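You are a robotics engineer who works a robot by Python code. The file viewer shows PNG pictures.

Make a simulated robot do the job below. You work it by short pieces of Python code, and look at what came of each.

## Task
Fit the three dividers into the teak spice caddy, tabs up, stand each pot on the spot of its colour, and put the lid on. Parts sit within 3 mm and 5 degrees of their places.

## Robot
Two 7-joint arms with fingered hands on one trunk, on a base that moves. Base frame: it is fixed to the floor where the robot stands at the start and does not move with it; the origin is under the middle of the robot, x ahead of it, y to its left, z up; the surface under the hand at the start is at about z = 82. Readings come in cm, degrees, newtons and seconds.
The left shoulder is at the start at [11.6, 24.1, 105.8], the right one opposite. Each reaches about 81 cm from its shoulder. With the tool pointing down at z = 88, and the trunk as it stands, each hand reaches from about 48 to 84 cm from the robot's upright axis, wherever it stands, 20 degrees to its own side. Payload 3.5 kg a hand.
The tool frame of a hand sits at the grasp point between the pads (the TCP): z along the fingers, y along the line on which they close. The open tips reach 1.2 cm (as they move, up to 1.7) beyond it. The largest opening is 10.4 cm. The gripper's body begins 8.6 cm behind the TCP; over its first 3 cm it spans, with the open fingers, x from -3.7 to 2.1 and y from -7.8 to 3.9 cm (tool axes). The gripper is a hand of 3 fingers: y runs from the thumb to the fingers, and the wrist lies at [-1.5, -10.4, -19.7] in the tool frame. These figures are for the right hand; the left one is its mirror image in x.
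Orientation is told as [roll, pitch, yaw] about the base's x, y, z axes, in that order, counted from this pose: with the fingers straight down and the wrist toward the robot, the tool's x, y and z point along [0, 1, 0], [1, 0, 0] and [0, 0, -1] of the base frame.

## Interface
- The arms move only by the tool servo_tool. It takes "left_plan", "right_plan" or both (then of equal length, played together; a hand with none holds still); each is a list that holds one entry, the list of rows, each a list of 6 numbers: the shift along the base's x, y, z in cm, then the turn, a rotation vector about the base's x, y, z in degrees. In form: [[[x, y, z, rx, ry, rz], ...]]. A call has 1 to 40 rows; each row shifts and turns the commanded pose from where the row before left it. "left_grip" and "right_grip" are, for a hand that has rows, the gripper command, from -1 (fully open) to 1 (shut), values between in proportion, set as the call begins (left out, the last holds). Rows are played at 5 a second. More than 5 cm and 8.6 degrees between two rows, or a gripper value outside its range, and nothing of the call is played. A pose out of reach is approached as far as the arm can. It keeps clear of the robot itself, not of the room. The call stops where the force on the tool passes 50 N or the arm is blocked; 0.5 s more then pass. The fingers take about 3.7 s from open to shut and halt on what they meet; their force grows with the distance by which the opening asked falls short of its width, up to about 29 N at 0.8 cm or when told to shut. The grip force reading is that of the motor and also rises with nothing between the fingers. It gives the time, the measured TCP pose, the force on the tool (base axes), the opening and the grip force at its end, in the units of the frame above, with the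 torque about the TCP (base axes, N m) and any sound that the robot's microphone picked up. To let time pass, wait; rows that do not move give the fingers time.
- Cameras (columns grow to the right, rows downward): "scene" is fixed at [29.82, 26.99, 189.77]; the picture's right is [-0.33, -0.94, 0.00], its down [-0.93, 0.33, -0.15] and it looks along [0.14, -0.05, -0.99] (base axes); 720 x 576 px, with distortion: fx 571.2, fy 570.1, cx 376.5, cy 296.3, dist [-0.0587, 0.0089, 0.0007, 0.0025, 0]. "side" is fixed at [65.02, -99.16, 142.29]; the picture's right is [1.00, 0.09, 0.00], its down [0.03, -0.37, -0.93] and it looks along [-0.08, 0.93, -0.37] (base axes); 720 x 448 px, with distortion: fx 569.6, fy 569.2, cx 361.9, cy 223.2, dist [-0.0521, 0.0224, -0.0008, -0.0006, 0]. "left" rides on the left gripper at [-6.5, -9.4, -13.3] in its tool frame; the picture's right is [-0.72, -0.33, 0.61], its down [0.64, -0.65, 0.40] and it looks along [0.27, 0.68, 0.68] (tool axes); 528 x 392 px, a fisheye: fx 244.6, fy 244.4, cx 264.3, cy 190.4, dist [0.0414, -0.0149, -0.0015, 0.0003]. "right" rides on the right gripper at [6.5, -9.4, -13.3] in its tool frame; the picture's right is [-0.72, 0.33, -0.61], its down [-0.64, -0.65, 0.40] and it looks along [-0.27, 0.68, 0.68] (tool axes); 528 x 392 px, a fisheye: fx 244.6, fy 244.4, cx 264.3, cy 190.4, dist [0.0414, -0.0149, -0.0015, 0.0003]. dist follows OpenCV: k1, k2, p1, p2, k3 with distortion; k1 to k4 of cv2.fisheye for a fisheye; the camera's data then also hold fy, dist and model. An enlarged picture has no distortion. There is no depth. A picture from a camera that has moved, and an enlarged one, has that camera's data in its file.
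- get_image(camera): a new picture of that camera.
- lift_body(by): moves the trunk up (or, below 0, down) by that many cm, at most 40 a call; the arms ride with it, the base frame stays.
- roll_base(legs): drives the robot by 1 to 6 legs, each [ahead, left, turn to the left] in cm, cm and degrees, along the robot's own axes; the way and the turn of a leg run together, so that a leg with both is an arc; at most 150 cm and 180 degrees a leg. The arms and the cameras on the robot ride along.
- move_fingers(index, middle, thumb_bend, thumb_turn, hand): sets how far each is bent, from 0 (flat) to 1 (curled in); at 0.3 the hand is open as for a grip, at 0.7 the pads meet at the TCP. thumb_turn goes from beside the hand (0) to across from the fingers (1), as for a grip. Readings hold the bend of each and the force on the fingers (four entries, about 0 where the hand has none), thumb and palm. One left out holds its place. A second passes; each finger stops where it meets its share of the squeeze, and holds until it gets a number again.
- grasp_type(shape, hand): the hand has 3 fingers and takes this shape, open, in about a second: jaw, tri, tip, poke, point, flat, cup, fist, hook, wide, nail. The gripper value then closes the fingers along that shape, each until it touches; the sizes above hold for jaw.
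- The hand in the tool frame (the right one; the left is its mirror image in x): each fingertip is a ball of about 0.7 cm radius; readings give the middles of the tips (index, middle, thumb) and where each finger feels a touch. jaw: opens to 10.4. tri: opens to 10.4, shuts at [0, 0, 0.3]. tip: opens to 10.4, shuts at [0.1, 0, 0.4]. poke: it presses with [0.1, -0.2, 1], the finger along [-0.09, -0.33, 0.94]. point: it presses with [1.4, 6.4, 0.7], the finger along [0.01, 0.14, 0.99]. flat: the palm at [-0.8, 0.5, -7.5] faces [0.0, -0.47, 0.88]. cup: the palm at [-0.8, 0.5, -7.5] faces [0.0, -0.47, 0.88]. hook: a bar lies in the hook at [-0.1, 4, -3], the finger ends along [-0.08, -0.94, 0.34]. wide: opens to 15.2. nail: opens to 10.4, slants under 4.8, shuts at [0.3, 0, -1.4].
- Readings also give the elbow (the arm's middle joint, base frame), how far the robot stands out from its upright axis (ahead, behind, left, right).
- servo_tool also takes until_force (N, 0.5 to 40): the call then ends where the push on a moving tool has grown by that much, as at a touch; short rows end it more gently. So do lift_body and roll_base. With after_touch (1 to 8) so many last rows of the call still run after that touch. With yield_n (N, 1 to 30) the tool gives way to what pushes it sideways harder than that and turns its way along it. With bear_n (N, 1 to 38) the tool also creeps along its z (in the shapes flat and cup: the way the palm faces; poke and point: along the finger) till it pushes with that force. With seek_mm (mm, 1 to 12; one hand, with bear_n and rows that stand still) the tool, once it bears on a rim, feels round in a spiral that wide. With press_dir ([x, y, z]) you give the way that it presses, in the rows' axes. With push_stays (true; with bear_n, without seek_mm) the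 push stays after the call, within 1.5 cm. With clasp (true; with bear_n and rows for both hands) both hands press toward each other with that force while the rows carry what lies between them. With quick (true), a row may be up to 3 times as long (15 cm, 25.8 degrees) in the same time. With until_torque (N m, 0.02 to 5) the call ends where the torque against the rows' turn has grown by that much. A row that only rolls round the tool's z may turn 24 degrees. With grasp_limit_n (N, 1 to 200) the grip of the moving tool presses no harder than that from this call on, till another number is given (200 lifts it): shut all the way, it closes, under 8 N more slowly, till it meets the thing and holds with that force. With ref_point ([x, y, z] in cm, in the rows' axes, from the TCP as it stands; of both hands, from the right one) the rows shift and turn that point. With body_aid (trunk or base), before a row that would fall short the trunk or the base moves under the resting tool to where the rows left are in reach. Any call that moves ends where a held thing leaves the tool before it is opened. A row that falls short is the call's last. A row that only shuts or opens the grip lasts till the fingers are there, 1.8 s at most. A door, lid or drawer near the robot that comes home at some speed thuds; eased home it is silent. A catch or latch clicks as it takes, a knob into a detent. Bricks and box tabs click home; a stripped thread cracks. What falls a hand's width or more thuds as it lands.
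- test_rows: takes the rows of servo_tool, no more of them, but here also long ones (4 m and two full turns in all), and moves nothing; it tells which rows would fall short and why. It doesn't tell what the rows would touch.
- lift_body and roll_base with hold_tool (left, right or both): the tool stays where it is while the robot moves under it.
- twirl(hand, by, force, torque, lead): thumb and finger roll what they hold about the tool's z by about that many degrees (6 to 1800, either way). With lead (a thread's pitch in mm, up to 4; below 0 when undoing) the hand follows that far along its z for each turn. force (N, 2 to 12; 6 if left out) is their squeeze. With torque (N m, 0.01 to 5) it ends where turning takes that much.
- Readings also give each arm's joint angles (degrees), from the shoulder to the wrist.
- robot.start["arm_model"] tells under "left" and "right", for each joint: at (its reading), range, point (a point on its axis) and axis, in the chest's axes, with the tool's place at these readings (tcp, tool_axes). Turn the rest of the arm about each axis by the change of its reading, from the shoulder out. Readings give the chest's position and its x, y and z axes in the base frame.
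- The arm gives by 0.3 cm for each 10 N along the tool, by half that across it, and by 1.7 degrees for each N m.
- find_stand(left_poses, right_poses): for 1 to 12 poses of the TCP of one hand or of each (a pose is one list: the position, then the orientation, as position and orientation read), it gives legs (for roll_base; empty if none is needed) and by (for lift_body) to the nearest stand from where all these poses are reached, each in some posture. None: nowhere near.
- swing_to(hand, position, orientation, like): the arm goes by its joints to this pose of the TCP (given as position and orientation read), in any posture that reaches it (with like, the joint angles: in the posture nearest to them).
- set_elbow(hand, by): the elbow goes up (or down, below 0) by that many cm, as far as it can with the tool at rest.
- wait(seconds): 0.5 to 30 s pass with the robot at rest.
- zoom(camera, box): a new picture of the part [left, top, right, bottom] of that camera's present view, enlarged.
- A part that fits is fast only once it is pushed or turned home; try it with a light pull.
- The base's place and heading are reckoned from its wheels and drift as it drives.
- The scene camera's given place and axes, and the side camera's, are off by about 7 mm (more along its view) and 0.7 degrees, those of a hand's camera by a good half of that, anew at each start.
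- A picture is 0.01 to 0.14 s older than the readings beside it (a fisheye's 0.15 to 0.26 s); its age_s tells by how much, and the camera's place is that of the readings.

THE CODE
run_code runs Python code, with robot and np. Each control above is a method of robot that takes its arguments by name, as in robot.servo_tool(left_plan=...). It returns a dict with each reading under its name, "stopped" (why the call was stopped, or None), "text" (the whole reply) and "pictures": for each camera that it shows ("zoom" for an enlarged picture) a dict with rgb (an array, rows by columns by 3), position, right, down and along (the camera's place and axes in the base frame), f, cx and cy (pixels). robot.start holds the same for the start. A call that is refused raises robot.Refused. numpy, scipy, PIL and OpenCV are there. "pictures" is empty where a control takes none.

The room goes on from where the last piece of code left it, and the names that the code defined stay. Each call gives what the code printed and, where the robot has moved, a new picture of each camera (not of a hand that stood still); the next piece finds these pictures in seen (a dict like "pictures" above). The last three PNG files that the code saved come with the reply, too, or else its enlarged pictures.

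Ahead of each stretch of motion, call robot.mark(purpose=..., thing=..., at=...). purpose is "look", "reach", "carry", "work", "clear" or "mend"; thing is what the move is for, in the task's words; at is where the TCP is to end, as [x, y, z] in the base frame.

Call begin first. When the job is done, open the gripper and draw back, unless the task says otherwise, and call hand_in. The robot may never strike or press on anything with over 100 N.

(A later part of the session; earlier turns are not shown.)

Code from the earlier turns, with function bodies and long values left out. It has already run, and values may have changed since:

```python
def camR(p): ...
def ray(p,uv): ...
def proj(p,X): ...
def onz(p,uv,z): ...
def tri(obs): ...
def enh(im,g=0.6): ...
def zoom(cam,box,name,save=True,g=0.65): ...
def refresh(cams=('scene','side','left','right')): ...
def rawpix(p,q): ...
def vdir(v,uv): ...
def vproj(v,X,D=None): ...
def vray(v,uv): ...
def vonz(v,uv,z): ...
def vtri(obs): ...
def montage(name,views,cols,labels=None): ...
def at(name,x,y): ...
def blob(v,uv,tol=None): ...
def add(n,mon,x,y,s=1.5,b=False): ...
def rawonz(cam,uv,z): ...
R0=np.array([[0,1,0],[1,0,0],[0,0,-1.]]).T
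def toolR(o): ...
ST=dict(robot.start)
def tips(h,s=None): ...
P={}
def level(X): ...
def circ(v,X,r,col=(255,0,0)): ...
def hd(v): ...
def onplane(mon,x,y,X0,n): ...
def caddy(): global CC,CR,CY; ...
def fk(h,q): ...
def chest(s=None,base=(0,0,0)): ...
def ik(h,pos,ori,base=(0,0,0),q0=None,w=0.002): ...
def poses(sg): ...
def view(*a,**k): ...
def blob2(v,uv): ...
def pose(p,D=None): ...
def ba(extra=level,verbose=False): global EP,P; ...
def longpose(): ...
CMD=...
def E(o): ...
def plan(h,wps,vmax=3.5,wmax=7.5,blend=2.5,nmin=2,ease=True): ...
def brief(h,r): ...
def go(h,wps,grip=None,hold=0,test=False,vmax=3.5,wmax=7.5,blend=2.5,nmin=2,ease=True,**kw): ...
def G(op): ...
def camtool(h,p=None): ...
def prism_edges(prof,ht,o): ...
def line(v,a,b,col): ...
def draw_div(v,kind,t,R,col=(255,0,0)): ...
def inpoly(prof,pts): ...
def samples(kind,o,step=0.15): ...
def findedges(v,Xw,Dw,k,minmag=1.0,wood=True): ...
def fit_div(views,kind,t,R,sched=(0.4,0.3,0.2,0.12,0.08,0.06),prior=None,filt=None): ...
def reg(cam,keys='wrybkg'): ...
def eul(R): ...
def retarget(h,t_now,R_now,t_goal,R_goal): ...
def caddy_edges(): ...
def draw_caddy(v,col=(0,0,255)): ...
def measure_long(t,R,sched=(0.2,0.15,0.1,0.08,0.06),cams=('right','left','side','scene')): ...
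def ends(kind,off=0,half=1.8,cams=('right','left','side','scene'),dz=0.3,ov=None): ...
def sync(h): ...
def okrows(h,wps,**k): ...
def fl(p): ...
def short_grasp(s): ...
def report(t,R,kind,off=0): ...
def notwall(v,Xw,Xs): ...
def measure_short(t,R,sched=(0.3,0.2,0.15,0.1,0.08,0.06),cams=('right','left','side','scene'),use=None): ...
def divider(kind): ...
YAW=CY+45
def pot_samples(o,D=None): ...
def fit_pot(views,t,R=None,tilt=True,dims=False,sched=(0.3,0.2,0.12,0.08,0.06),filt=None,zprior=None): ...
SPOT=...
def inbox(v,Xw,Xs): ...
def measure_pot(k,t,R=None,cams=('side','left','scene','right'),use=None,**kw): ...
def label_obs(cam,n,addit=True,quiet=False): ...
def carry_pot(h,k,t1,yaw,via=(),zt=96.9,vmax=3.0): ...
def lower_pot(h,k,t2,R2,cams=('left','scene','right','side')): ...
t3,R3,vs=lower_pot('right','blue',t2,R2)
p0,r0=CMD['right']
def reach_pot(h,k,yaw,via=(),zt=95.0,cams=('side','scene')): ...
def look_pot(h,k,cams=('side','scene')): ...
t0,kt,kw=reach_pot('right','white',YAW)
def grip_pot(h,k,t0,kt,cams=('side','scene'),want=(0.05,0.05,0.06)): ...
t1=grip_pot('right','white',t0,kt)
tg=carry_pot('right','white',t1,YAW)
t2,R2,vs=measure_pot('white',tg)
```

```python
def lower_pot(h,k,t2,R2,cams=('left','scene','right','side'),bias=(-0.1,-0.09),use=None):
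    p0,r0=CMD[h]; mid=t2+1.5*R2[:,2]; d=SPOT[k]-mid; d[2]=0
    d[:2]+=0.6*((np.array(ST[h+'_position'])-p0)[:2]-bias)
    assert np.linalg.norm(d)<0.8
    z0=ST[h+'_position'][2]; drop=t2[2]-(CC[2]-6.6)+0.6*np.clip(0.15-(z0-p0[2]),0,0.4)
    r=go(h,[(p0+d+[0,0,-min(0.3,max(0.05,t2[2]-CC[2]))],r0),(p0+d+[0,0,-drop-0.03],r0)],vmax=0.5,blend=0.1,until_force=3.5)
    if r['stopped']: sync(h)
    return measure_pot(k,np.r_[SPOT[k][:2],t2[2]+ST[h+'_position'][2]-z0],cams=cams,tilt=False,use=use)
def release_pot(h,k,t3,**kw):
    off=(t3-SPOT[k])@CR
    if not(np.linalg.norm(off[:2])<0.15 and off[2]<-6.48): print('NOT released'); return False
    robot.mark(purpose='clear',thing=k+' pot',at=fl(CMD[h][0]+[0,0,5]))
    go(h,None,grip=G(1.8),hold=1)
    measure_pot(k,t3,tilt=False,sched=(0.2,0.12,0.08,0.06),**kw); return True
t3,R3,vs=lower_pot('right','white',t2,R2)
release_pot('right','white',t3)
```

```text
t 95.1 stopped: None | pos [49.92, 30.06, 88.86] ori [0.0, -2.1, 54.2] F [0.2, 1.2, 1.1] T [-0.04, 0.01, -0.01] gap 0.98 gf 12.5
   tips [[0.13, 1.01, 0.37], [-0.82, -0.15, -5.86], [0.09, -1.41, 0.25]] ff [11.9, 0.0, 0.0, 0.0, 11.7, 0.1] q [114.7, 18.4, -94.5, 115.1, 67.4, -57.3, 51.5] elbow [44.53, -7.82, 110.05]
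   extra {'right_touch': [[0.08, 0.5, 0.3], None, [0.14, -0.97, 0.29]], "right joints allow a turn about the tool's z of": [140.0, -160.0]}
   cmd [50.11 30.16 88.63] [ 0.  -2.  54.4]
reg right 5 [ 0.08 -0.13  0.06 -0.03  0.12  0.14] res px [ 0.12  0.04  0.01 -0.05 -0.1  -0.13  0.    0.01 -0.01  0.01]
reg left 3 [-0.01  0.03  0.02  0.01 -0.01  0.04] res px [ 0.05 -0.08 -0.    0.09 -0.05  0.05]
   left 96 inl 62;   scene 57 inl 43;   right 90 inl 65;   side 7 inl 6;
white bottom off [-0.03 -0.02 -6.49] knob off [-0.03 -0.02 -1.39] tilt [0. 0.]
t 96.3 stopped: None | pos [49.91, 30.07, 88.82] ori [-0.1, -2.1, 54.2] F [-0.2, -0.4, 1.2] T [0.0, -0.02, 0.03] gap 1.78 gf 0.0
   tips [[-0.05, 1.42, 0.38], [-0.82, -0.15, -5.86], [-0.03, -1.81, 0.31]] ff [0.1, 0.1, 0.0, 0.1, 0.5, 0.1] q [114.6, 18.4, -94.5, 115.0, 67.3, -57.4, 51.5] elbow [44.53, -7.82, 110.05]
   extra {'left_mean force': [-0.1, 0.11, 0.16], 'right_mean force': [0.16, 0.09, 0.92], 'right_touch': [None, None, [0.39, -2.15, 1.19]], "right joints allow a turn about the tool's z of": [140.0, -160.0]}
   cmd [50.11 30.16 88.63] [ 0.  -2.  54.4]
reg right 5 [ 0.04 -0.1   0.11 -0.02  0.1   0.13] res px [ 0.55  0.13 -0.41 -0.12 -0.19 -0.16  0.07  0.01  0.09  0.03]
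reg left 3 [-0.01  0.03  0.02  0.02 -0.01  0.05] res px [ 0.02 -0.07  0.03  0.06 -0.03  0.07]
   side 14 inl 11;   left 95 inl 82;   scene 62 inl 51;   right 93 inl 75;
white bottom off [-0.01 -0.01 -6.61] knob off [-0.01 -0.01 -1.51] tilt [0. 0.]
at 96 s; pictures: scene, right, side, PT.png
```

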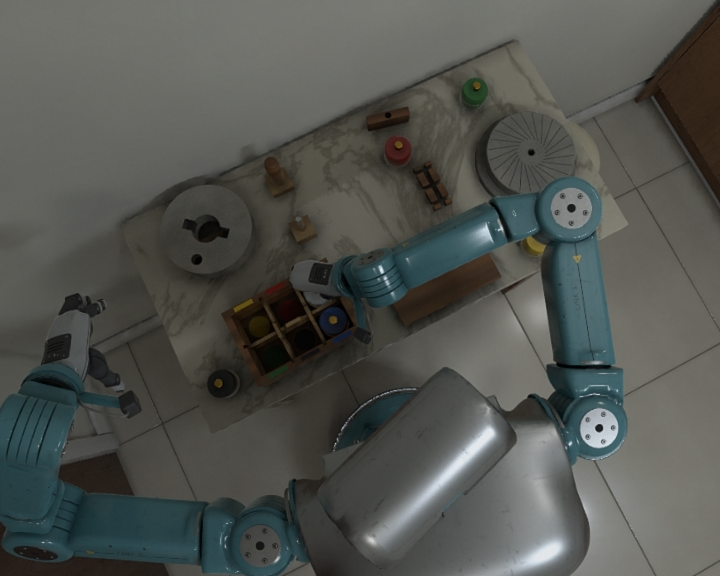

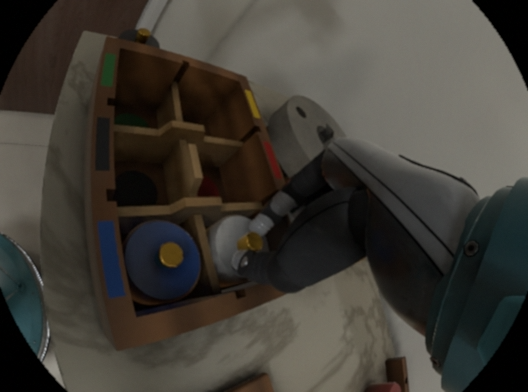

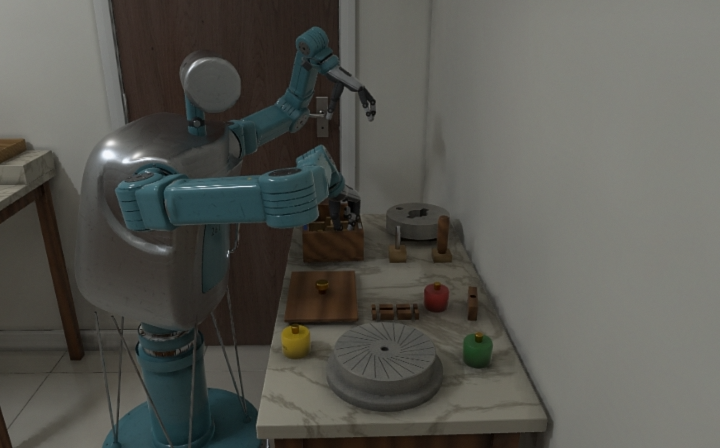

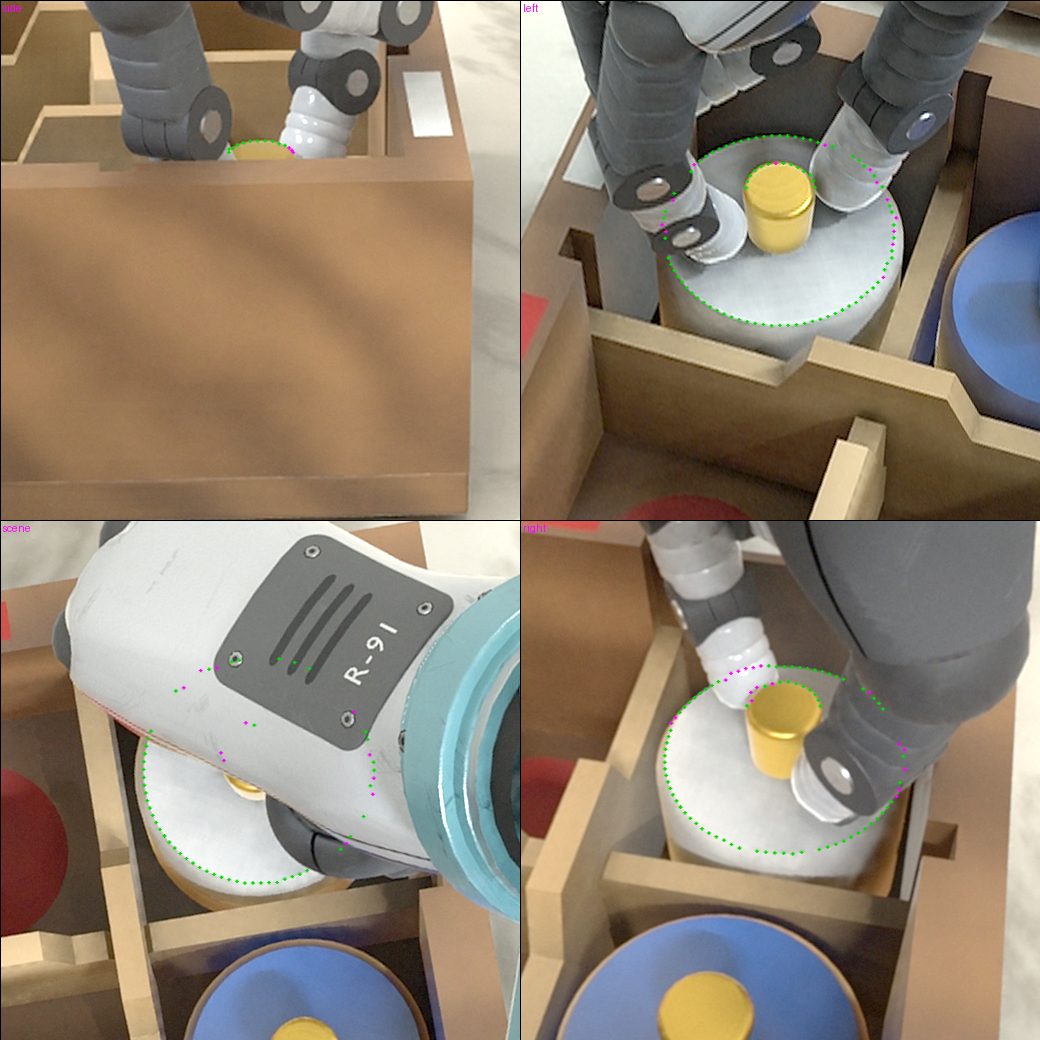

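```python
t0,kt,kw=reach_pot('right','red',YAW)
assert np.linalg.norm((kt-kw)[:2])<0.35
t1=grip_pot('right','red',t0,kt,want=(0.05,0.0,0.09))
tg=carry_pot('right','red',t1,YAW)
t2,R2,vs=measure_pot('red',tg)
```

```text
t 99.6 stopped: None | pos [71.53, 6.57, 90.02] ori [-0.1, -2.1, 54.2] F [-0.3, 0.6, -0.5] T [0.0, 0.04, -0.02] gap 1.95 gf 0.0
   tips [[-0.01, 1.64, 0.44], [-0.81, -0.45, -4.82], [-0.04, -1.69, 0.19]] ff [0.0, 0.1, 0.1, 0.0, 0.1, 0.1] q [106.7, 35.8, -84.6, 69.7, 103.6, -59.5, -24.0] elbow [41.61, -16.45, 106.64]
   extra {"right joints allow a turn about the tool's z of": [150.0, -40.0]}
   cmd [71.5   6.72 89.7 ] [ 0.  -2.  54.4]
   side 160 inl 144;   scene 160 inl 151;
fixed [71.39  6.69 82.03] was [71.38  6.69 82.04]
   right 145 inl 131;
knob top in tool: hand cam [ 0.05 -0.03  2.44] by readings [ 0.19 -0.08  2.43] hand-cam pot [71.67  6.59 81.97]
t 101.0 stopped: None | pos [71.48, 6.62, 87.4] ori [-0.1, -2.1, 54.2] F [1.0, -0.2, 0.2] T [-0.02, -0.05, -0.02] gap 2.32 gf 0.0
   tips [[-0.05, 1.94, 0.38], [-0.81, -0.45, -4.82], [0.05, -2.01, 0.21]] ff [0.0, 0.0, 0.0, 0.1, 0.4, 0.0] q [103.9, 36.1, -84.7, 70.4, 102.4, -57.2, -24.4] elbow [41.5, -16.46, 105.21]
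   extra {'right_touch': [None, None, [0.4, -2.24, 1.2]], "right joints allow a turn about the tool's z of": [150.0, -40.0]}
   cmd [71.54  6.76 87.35] [ 0.  -2.  54.4]
t 102.7 stopped: None | pos [71.47, 6.61, 87.36] ori [0.0, -2.1, 54.2] F [-1.0, 0.2, 0.7] T [0.01, -0.03, -0.01] gap 1.05 gf 11.9
   tips [[0.17, 0.98, 0.34], [-0.88, -0.4, -5.52], [0.05, -1.34, 0.23]] ff [10.2, 0.0, 0.0, 0.0, 10.5, 0.0] q [103.9, 36.1, -84.7, 70.4, 102.3, -57.2, -24.4] elbow [41.5, -16.46, 105.21]
   extra {'left_mean force': [0.02, 0.03, 0.0], 'right_mean force': [-0.08, 0.02, 0.4], 'right_touch': [[-0.02, 0.6, 0.32], None, [0.06, -0.76, 0.28]], "right joints allow a turn about the tool's z of": [150.0, -40.0]}
   cmd [71.54  6.76 87.35] [ 0.  -2.  54.4]
   side 150 inl 125;   scene 160 inl 144;
gripped at [71.41  6.65 82.06]
t 106.9 stopped: None | pos [48.82, 36.25, 95.78] ori [-0.1, -2.1, 54.2] F [-0.9, -0.1, -0.7] T [0.04, 0.0, 0.01] gap 1.02 gf 11.9
   tips [[0.17, 0.98, 0.34], [-0.84, -0.29, -5.93], [0.05, -1.34, 0.23]] ff [10.0, 0.0, 0.0, 0.0, 10.5, 0.1] q [124.6, 6.8, -90.8, 104.3, 79.1, -59.5, 51.3] elbow [43.94, -1.43, 115.57]
   extra {'left_mean force': [-0.24, 0.0, 0.18], 'right_mean force': [0.44, -0.08, -0.79], 'right_touch': [[0.03, 0.63, 0.3], None, [0.02, -0.78, 0.22]], "right joints allow a turn about the tool's z of": [90.0, -110.0]}
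   cmd [48.93 36.38 95.63] [ 0.  -2.  54.4]
reg right 5 [ 0.02 -0.15  0.07 -0.08  0.09  0.1 ] res px [-0.14 -0.16  0.25  0.18  0.05  0.08 -0.09 -0.06 -0.04 -0.09]
reg left 2 [-0.    0.02  0.02  0.02 -0.01  0.06] res px [ 0.04 -0.02 -0.01  0.05]
   side 156 inl 136;   left 162 inl 149;   scene 112 inl 80;   right 159 inl 145;
red bottom off [ 0.18 -0.13  0.42] knob off [ 0.17 -0.1   5.52] tilt [-0.17  0.34]
at 107 s; pictures: scene, right, side, PG.png, PT.png
```

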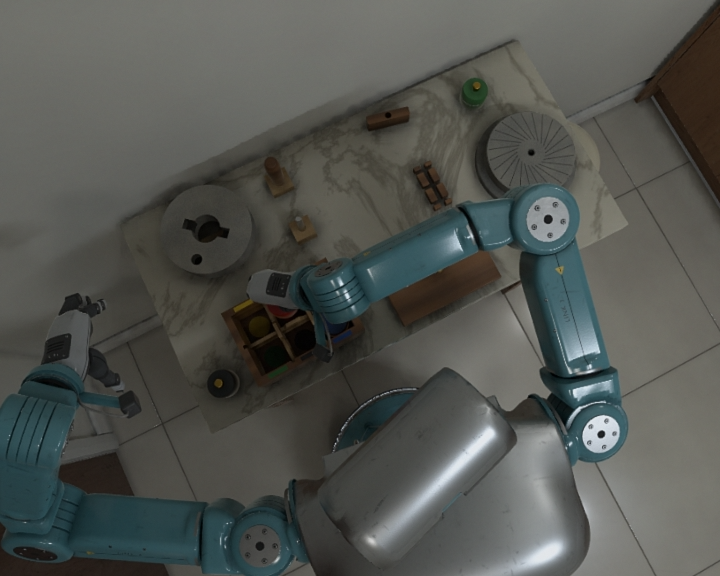

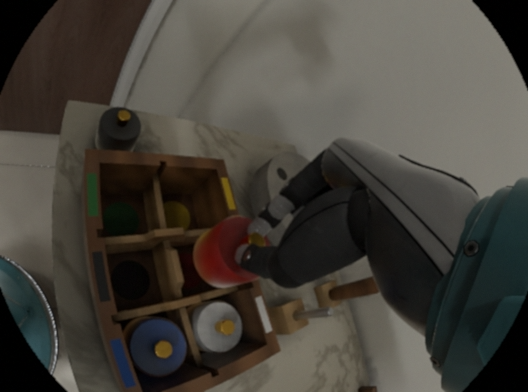

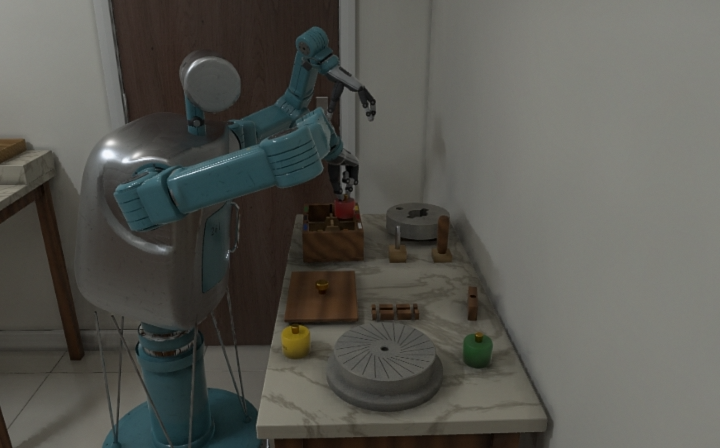

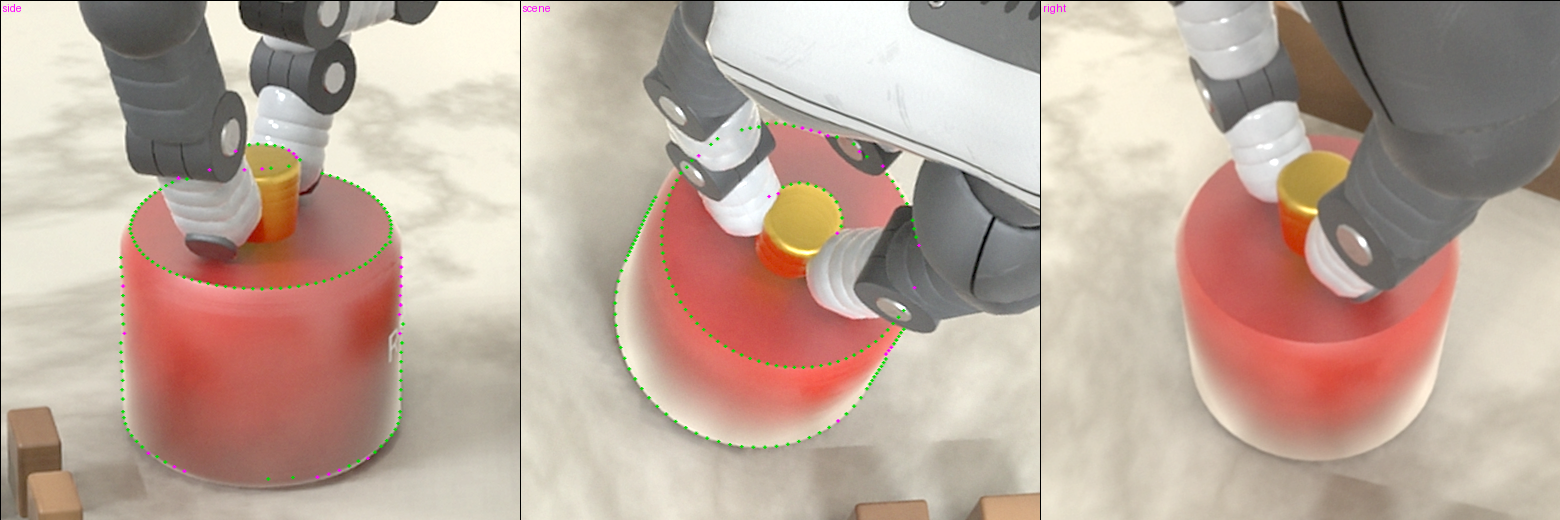

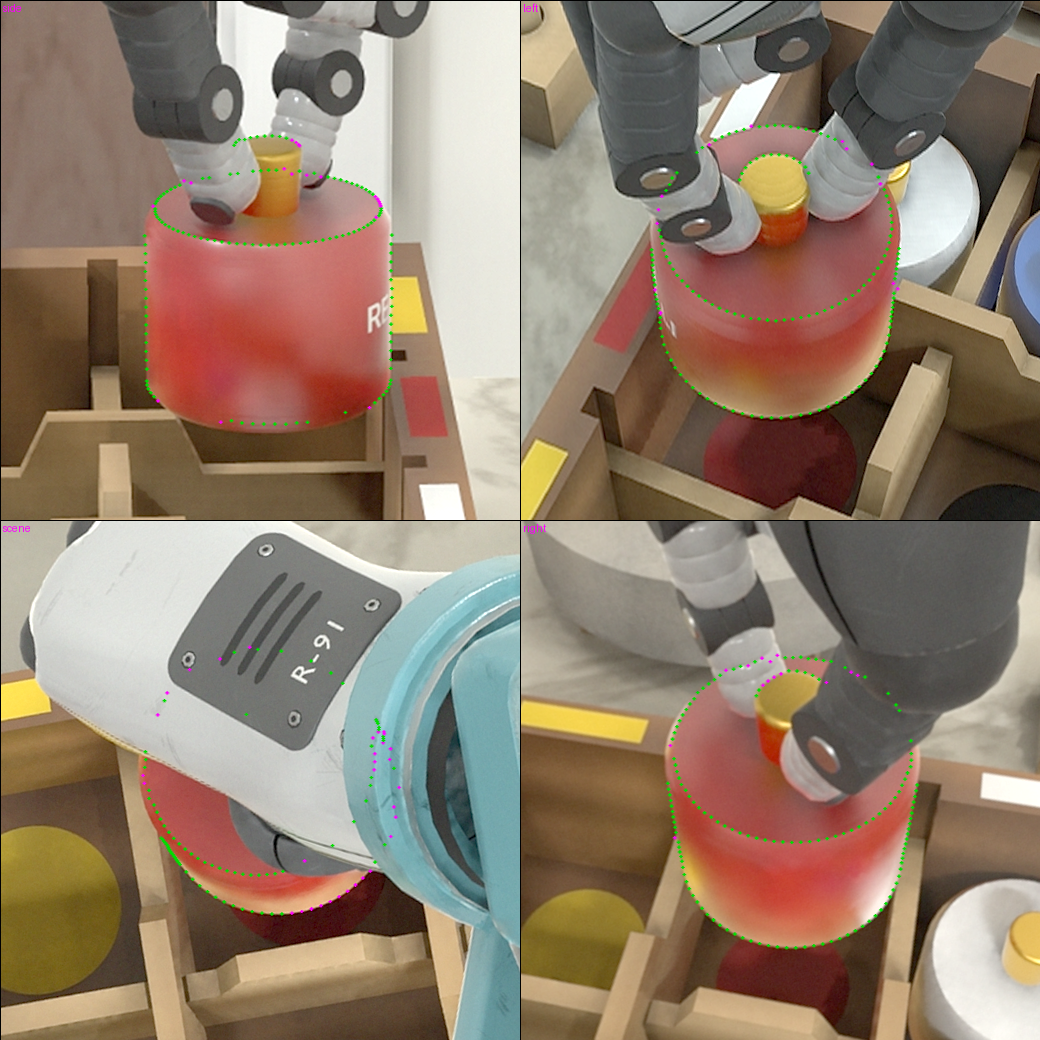

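```python
t3,R3,vs=lower_pot('right','red',t2,R2)
release_pot('right','red',t3)
vs=[view('scene',[70,-10,86],16,620),view('side',[70,-10,86],16,620)]; montage('O',vs,2)
for k in('green','yellow'):
    for y in(10,25,40,54.4,70):
        q,e,m,pts=ik('right',list(P['K'+k][:2])+[87.5],[0,-2,y]); print(k,y,round(e,2),round(m),np.round(q),np.round(pts[3]))
for y in(54.4,70,90,110):
    q,e,m,pts=ik('right',list(P['Kblack'][:2])+[87.5],[0,-2,y]); print('black',y,round(e,2),round(m),np.round(q),np.round(pts[3]))
```

```text
t 110.6 stopped: None | pos [48.55, 36.35, 88.77] ori [0.0, -2.1, 54.2] F [-0.5, -0.2, -0.6] T [0.03, 0.01, -0.03] gap 1.02 gf 11.9
   tips [[0.04, 1.13, 0.35], [-0.84, -0.29, -5.93], [0.22, -1.31, 0.23]] ff [10.4, 0.0, 0.0, 0.1, 11.0, 0.0] q [118.6, 6.0, -97.5, 107.6, 67.6, -55.5, 58.3] elbow [45.04, -1.16, 112.02]
   extra {'right_touch': [[0.03, 0.53, 0.33], None, [0.01, -0.7, 0.3]], "right joints allow a turn about the tool's z of": [90.0, -120.0]}
   cmd [48.73 36.45 88.58] [ 0.  -2.  54.4]
reg right 5 [ 0.02  0.06 -0.01 -0.15  0.09 -0.05] res px [-0.3  -0.11  0.4   0.05  0.14  0.01 -0.14 -0.11 -0.12  0.13]
reg left 2 [-0.    0.02  0.01  0.03 -0.    0.07] res px [ 0.05 -0.03 -0.    0.07]
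   left 92 inl 77;   scene 49 inl 38;   right 85 inl 60;   side 88 inl 52;
red bottom off [-0.25 -0.01 -6.49] knob off [-0.25 -0.01 -1.39] tilt [0. 0.]
NOT released
green 10 0.0 55 [105.  42. -87.  57.  85. -53.   5.] [ 40. -19. 106.]
green 25 0.0 43 [106.  39. -89.  45. 104. -55. -24.] [ 41. -18. 106.]
green 40 0.02 14 [103.  26. -59.  16.  92. -72. -56.] [ 44. -12. 106.]
green 54.4 1.81 9 [106.  25. -84.  11. 121. -74. -73.] [ 44. -11. 106.]
green 70 3.84 9 [106.  25. -82.  11. 121. -80. -86.] [ 44. -11. 106.]
yellow 10 0.01 2 [ 95. 103. -78. 142.  71. -56.  36.] [ 12. -31. 107.]
yellow 25 0.0 8 [ 97. 103. -80. 136.  86. -51.  10.] [ 11. -31. 107.]
yellow 40 0.0 14 [ 99. 101. -82. 130. 101. -52. -15.] [ 12. -31. 107.]
yellow 54.4 0.0 21 [107.  98. -89. 123. 112. -59. -35.] [ 14. -31. 106.]
yellow 70 0.0 28 [ 130.   94. -111.  116.  120.  -68.  -53.] [ 17. -31. 105.]
black 54.4 0.99 0 [108. -23. -90.  88.  58. -67.  63.] [ 42.  13. 107.]
black 70 0.01 0 [108. -23. -90.  83.  67. -59.  43.] [ 42.  13. 107.]
black 90 0.01 2 [108. -21. -90.  77.  85. -51.  11.] [ 43.  13. 107.]
black 110 0.41 0 [107. -23. -90.  67. 107. -53. -25.] [ 42.  13. 107.]
at 111 s; pictures: scene, right, side, PT.png, O.png
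```

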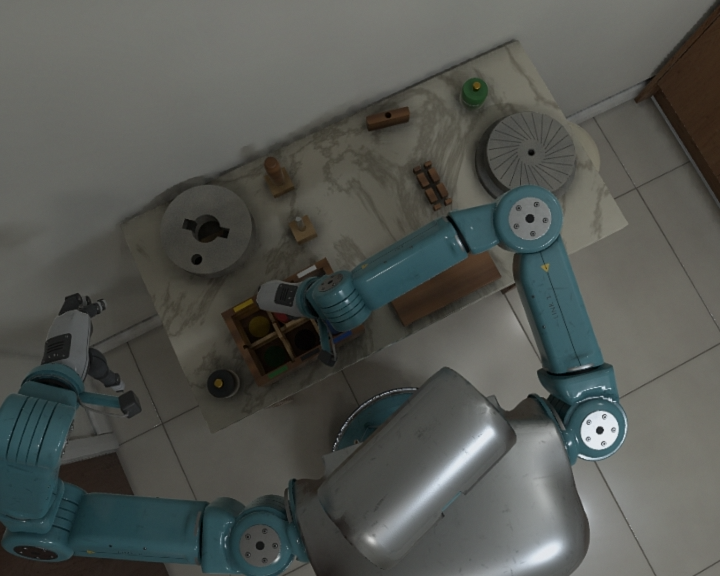

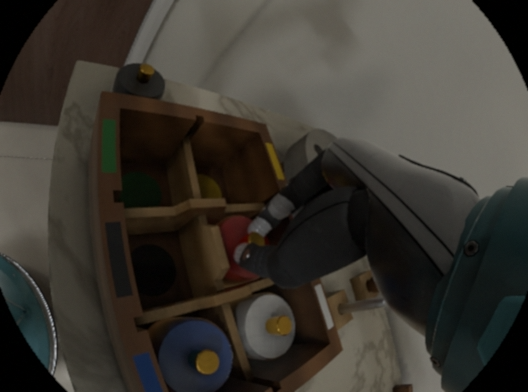

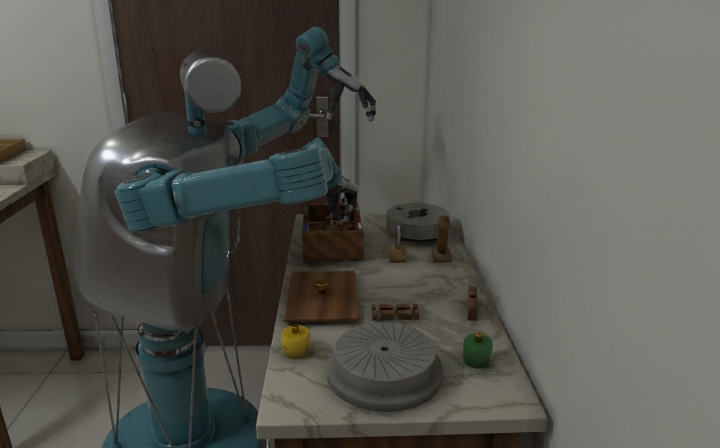

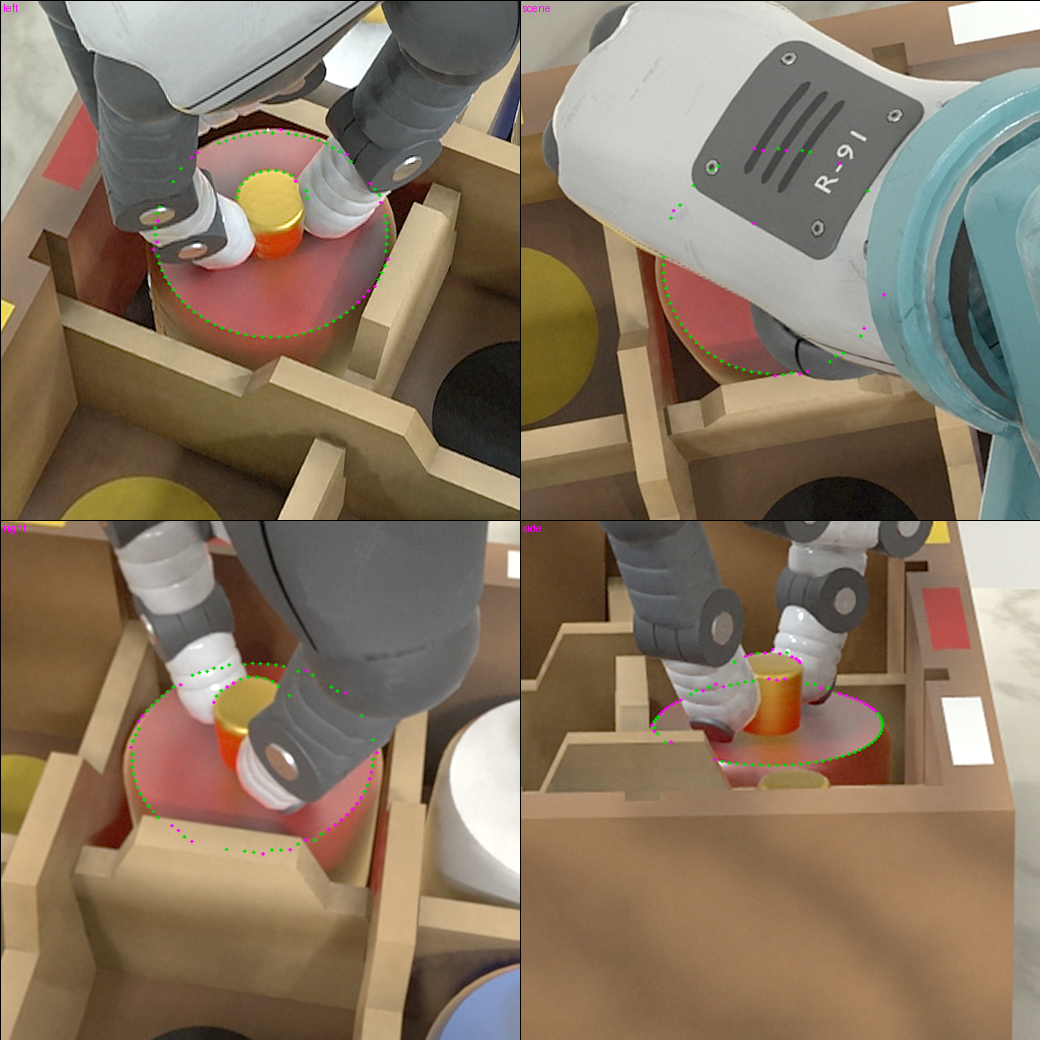

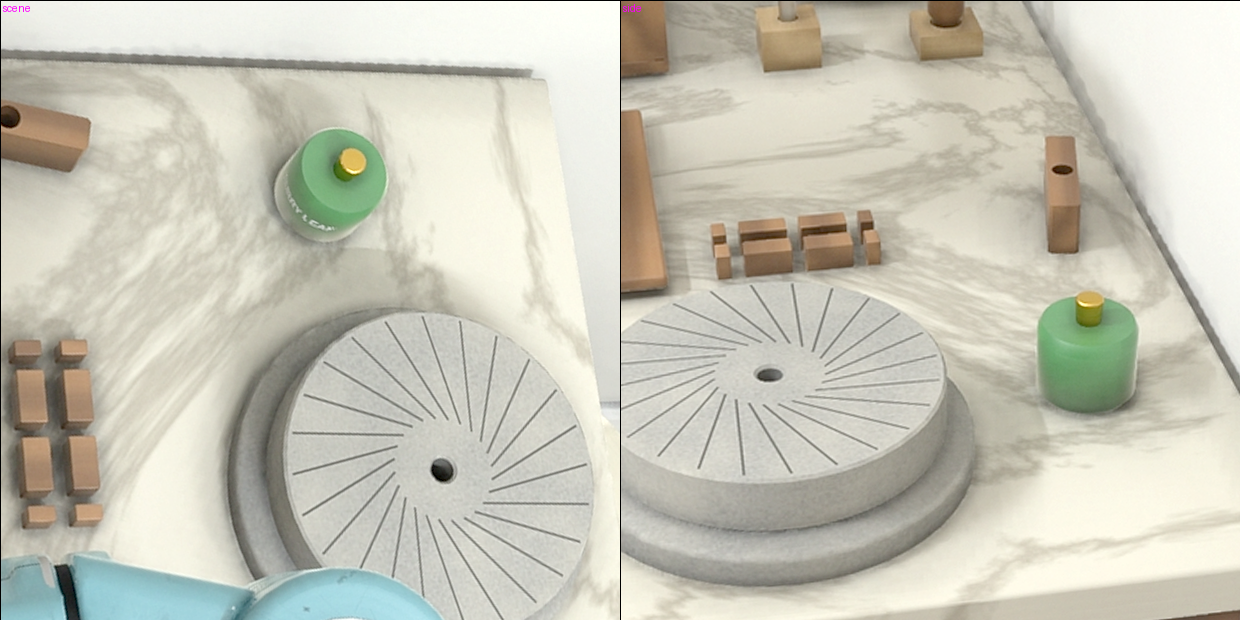

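```python
def nudge(h,k,t3,cams=('left','scene','right','side'),use=None):
    p0,r0=CMD[h]; d=SPOT[k]-t3; dz=(CC[2]-6.58)-t3[2]; d[2]=0
    go(h,[(p0+d,r0),(p0+d+[0,0,dz],r0)],vmax=0.15,blend=0.02,hold=1,ease=False)
    return measure_pot(k,np.r_[SPOT[k][:2],CC[2]-6.58],cams=cams,tilt=False,use=use)
t3,R3,vs=nudge('right','red',t3)
release_pot('right','red',t3)
```

```text
t 111.5 stopped: None | pos [48.75, 36.35, 88.72] ori [0.0, -2.2, 54.3] F [0.1, -0.3, 1.5] T [-0.01, -0.01, -0.01] gap 1.02 gf 11.7
   tips [[0.16, 1.01, 0.38], [-0.84, -0.29, -5.93], [0.16, -1.31, 0.17]] ff [10.3, 0.0, 0.0, 0.1, 11.9, 0.1] q [118.4, 5.9, -97.5, 107.1, 67.6, -55.4, 57.9] elbow [45.23, -1.5, 112.17]
   extra {'right_touch': [[0.01, 0.53, 0.33], None, [0.14, -0.92, 0.28]], "right joints allow a turn about the tool's z of": [90.0, -110.0]}
   cmd [48.97 36.5  88.5 ] [ 0.  -2.  54.4]
reg right 5 [-0.02 -0.05 -0.01 -0.09  0.01 -0.03] res px [-0.28 -0.13  0.42  0.12  0.06  0.02 -0.07 -0.1  -0.23  0.02]
reg left 2 [-0.    0.03  0.03  0.04 -0.01  0.08] res px [ 0.06 -0.03 -0.02  0.09]
   left 94 inl 67;   scene 50 inl 37;   right 84 inl 65;   side 92 inl 78;
red bottom off [-0.04  0.03 -6.6 ] knob off [-0.04  0.03 -1.5 ] tilt [0. 0.]
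t 113.0 stopped: None | pos [48.74, 36.36, 88.69] ori [0.1, -2.1, 54.4] F [-0.4, 0.0, 1.2] T [-0.02, 0.0, 0.0] gap 2.1 gf 0.1
   tips [[0.02, 1.4, 0.31], [-0.84, -0.29, -5.93], [0.09, -1.68, 0.27]] ff [0.0, 0.0, 0.0, 0.1, 1.3, 0.0] q [118.4, 5.9, -97.5, 107.1, 67.6, -55.4, 57.9] elbow [45.23, -1.5, 112.17]
   extra {'left_mean force': [0.08, 0.14, 0.04], 'right_mean force': [0.08, -0.13, 1.74], 'right_touch': [None, None, [0.42, -1.9, 1.11]], "right joints allow a turn about the tool's z of": [90.0, -110.0]}
   cmd [48.97 36.5  88.5 ] [ 0.  -2.  54.4]
reg right 5 [-0.04 -0.04 -0.   -0.07  0.04  0.  ] res px [-0.3  -0.1   0.45  0.06  0.07  0.07 -0.06 -0.06 -0.22  0.04]
reg left 2 [0.   0.02 0.01 0.05 0.   0.08] res px [ 0.06 -0.04 -0.    0.08]
   side 90 inl 74;   left 96 inl 79;   scene 53 inl 42;   right 87 inl 67;
red bottom off [-0.05  0.02 -6.6 ] knob off [-0.05  0.02 -1.5 ] tilt [0. 0.]
at 113 s; pictures: scene, right, side, PT.png
```

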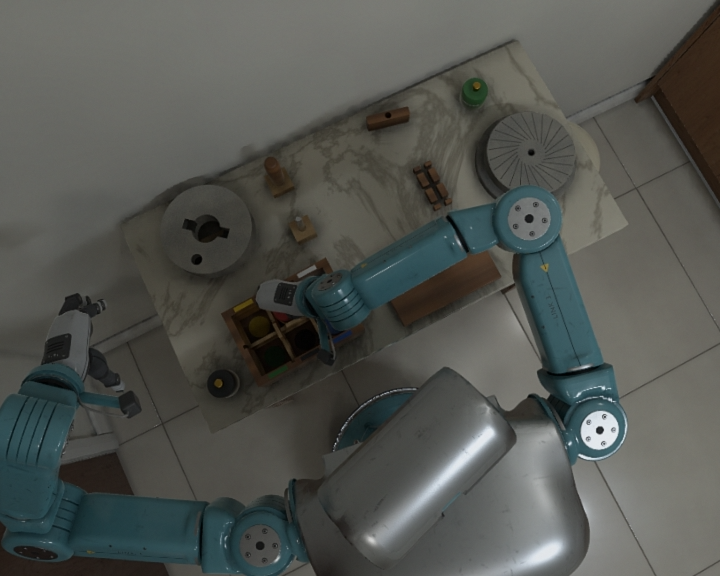

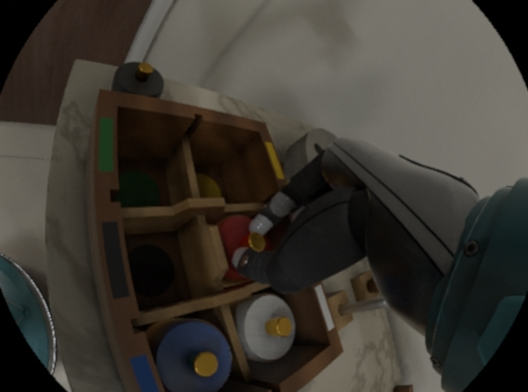

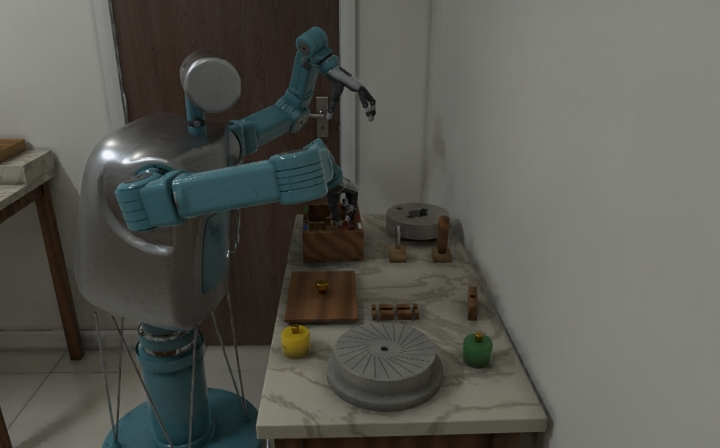

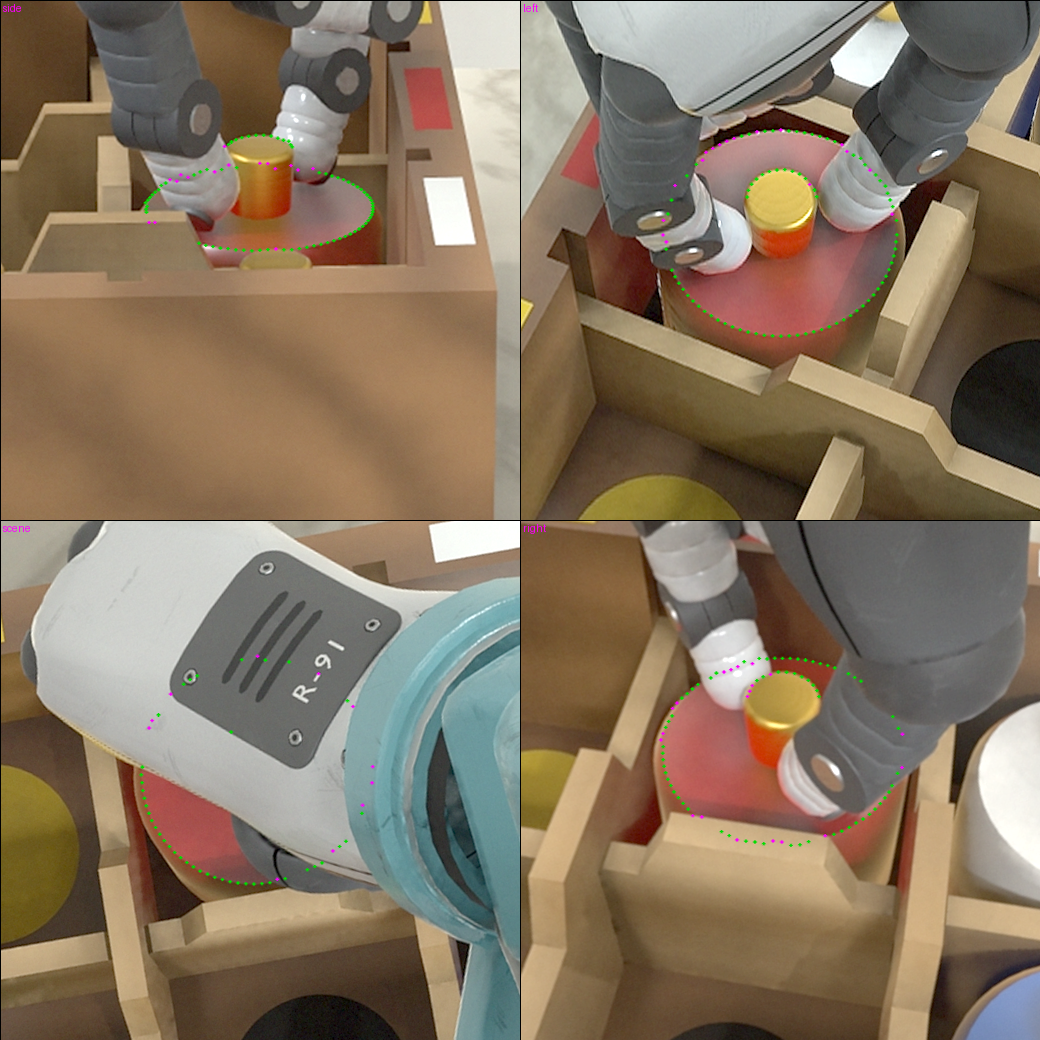

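```python
print('wall foot',vonz(*at('O',350,60),82.03))
t0,kt,kw=reach_pot('right','green',18)
assert np.linalg.norm((kt-kw)[:2])<0.4
t1=grip_pot('right','green',t0,kt,want=(0.05,0.0,0.14))
tg=carry_pot('right','green',t1,YAW)
t2,R2,vs=measure_pot('green',tg)
```

```text
wall foot [ 86.8  -13.8   82.03]
t 117.6 stopped: None | pos [77.93, -11.86, 89.79] ori [-0.2, -1.8, 17.6] F [1.0, 0.1, 0.8] T [-0.04, -0.01, 0.02] gap 1.81 gf 0.1
   tips [[0.02, 1.61, 0.34], [-0.86, -0.36, -4.7], [0.1, -1.68, 0.27]] ff [0.1, 0.0, 0.0, 0.0, 0.0, 0.0] q [110.7, 41.0, -93.0, 51.1, 98.5, -54.1, -9.5] elbow [39.91, -18.6, 107.87]
   extra {"right joints allow a turn about the tool's z of": [90.0, -20.0]}
   cmd [ 78.12 -11.79  89.7 ] [-0. -2. 18.]
   side 160 inl 135;   scene 155 inl 140;
fixed [ 78.01 -11.84  82.03] was [ 78.   -11.82  82.03]
   right 147 inl 137;
knob top in tool: hand cam [0.04 0.22 2.2 ] by readings [0.02 0.01 2.21] hand-cam pot [ 78.3  -11.79  82.  ]
t 118.8 stopped: None | pos [78.14, -11.9, 87.82] ori [-0.2, -1.9, 17.6] F [-0.2, -0.5, 0.5] T [0.01, -0.01, -0.03] gap 2.47 gf 0.0
   tips [[0.13, 1.93, 0.39], [-0.86, -0.36, -4.7], [-0.03, -2.04, 0.3]] ff [0.1, 0.0, 0.0, 0.0, 0.1, 0.1] q [108.3, 40.5, -92.5, 50.3, 98.2, -52.2, -10.2] elbow [40.27, -18.35, 106.62]
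   extra {"right joints allow a turn about the tool's z of": [90.0, -20.0]}
   cmd [ 78.41 -11.71  87.64] [-0. -2. 18.]
t 120.5 stopped: None | pos [78.14, -11.91, 87.78] ori [-0.2, -1.9, 17.6] F [-0.6, -0.3, 0.2] T [-0.01, -0.04, 0.01] gap 1.03 gf 11.6
   tips [[0.08, 1.3, 0.45], [-0.94, -0.27, -5.44], [0.01, -1.05, 0.31]] ff [10.4, 0.0, 0.1, 0.0, 10.8, 0.0] q [108.3, 40.5, -92.5, 50.3, 98.2, -52.2, -10.2] elbow [40.27, -18.35, 106.62]
   extra {'left_mean force': [0.0, 0.06, -0.05], 'right_mean force': [0.0, 0.09, -0.08], 'right_touch': [[-0.1, 0.86, 0.21], None, [-0.08, -0.59, 0.39]], "right joints allow a turn about the tool's z of": [90.0, -20.0]}
   cmd [ 78.41 -11.71  87.64] [-0. -2. 18.]
   side 160 inl 107;   scene 156 inl 112;
gripped at [ 78.23 -11.83  82.06]
t 126.8 stopped: None | pos [41.35, 41.5, 96.0] ori [-0.2, -2.2, 54.2] F [0.3, -0.8, -1.3] T [0.02, 0.01, -0.02] gap 0.99 gf 11.9
   tips [[0.16, 1.32, 0.46], [-0.84, -0.17, -5.81], [0.01, -1.05, 0.31]] ff [11.0, 0.1, 0.0, 0.0, 11.4, 0.0] q [130.7, -4.9, -89.7, 106.1, 77.7, -61.9, 66.6] elbow [42.5, 4.69, 118.24]
   extra {'left_mean force': [-0.28, 0.17, 0.12], 'right_mean force': [-0.31, 0.39, -1.0], 'right_touch': [[-0.02, 0.89, 0.3], None, [0.02, -0.57, 0.32]], "right joints allow a turn about the tool's z of": [50.0, -110.0]}
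   cmd [41.65 41.68 95.93] [ 0.  -2.  54.4]
reg right 3 [ 0.03  0.04 -0.03 -0.09  0.1   0.02] res px [ 0.04 -0.05 -0.03  0.13  0.07 -0.07]
reg left 4 [-0.    0.01 -0.04 -0.02 -0.03  0.06] res px [-0.14  0.06 -0.14  0.12  0.26 -0.37  0.24  0.1 ]
   side 152 inl 130;   left 142 inl 107;   scene 81 inl 56;   right 157 inl 143;
green bottom off [-0.1  -0.03  0.34] knob off [0.03 0.03 5.44] tilt [1.48 0.59]
at 127 s; pictures: scene, right, side, PG.png, PT.png
```

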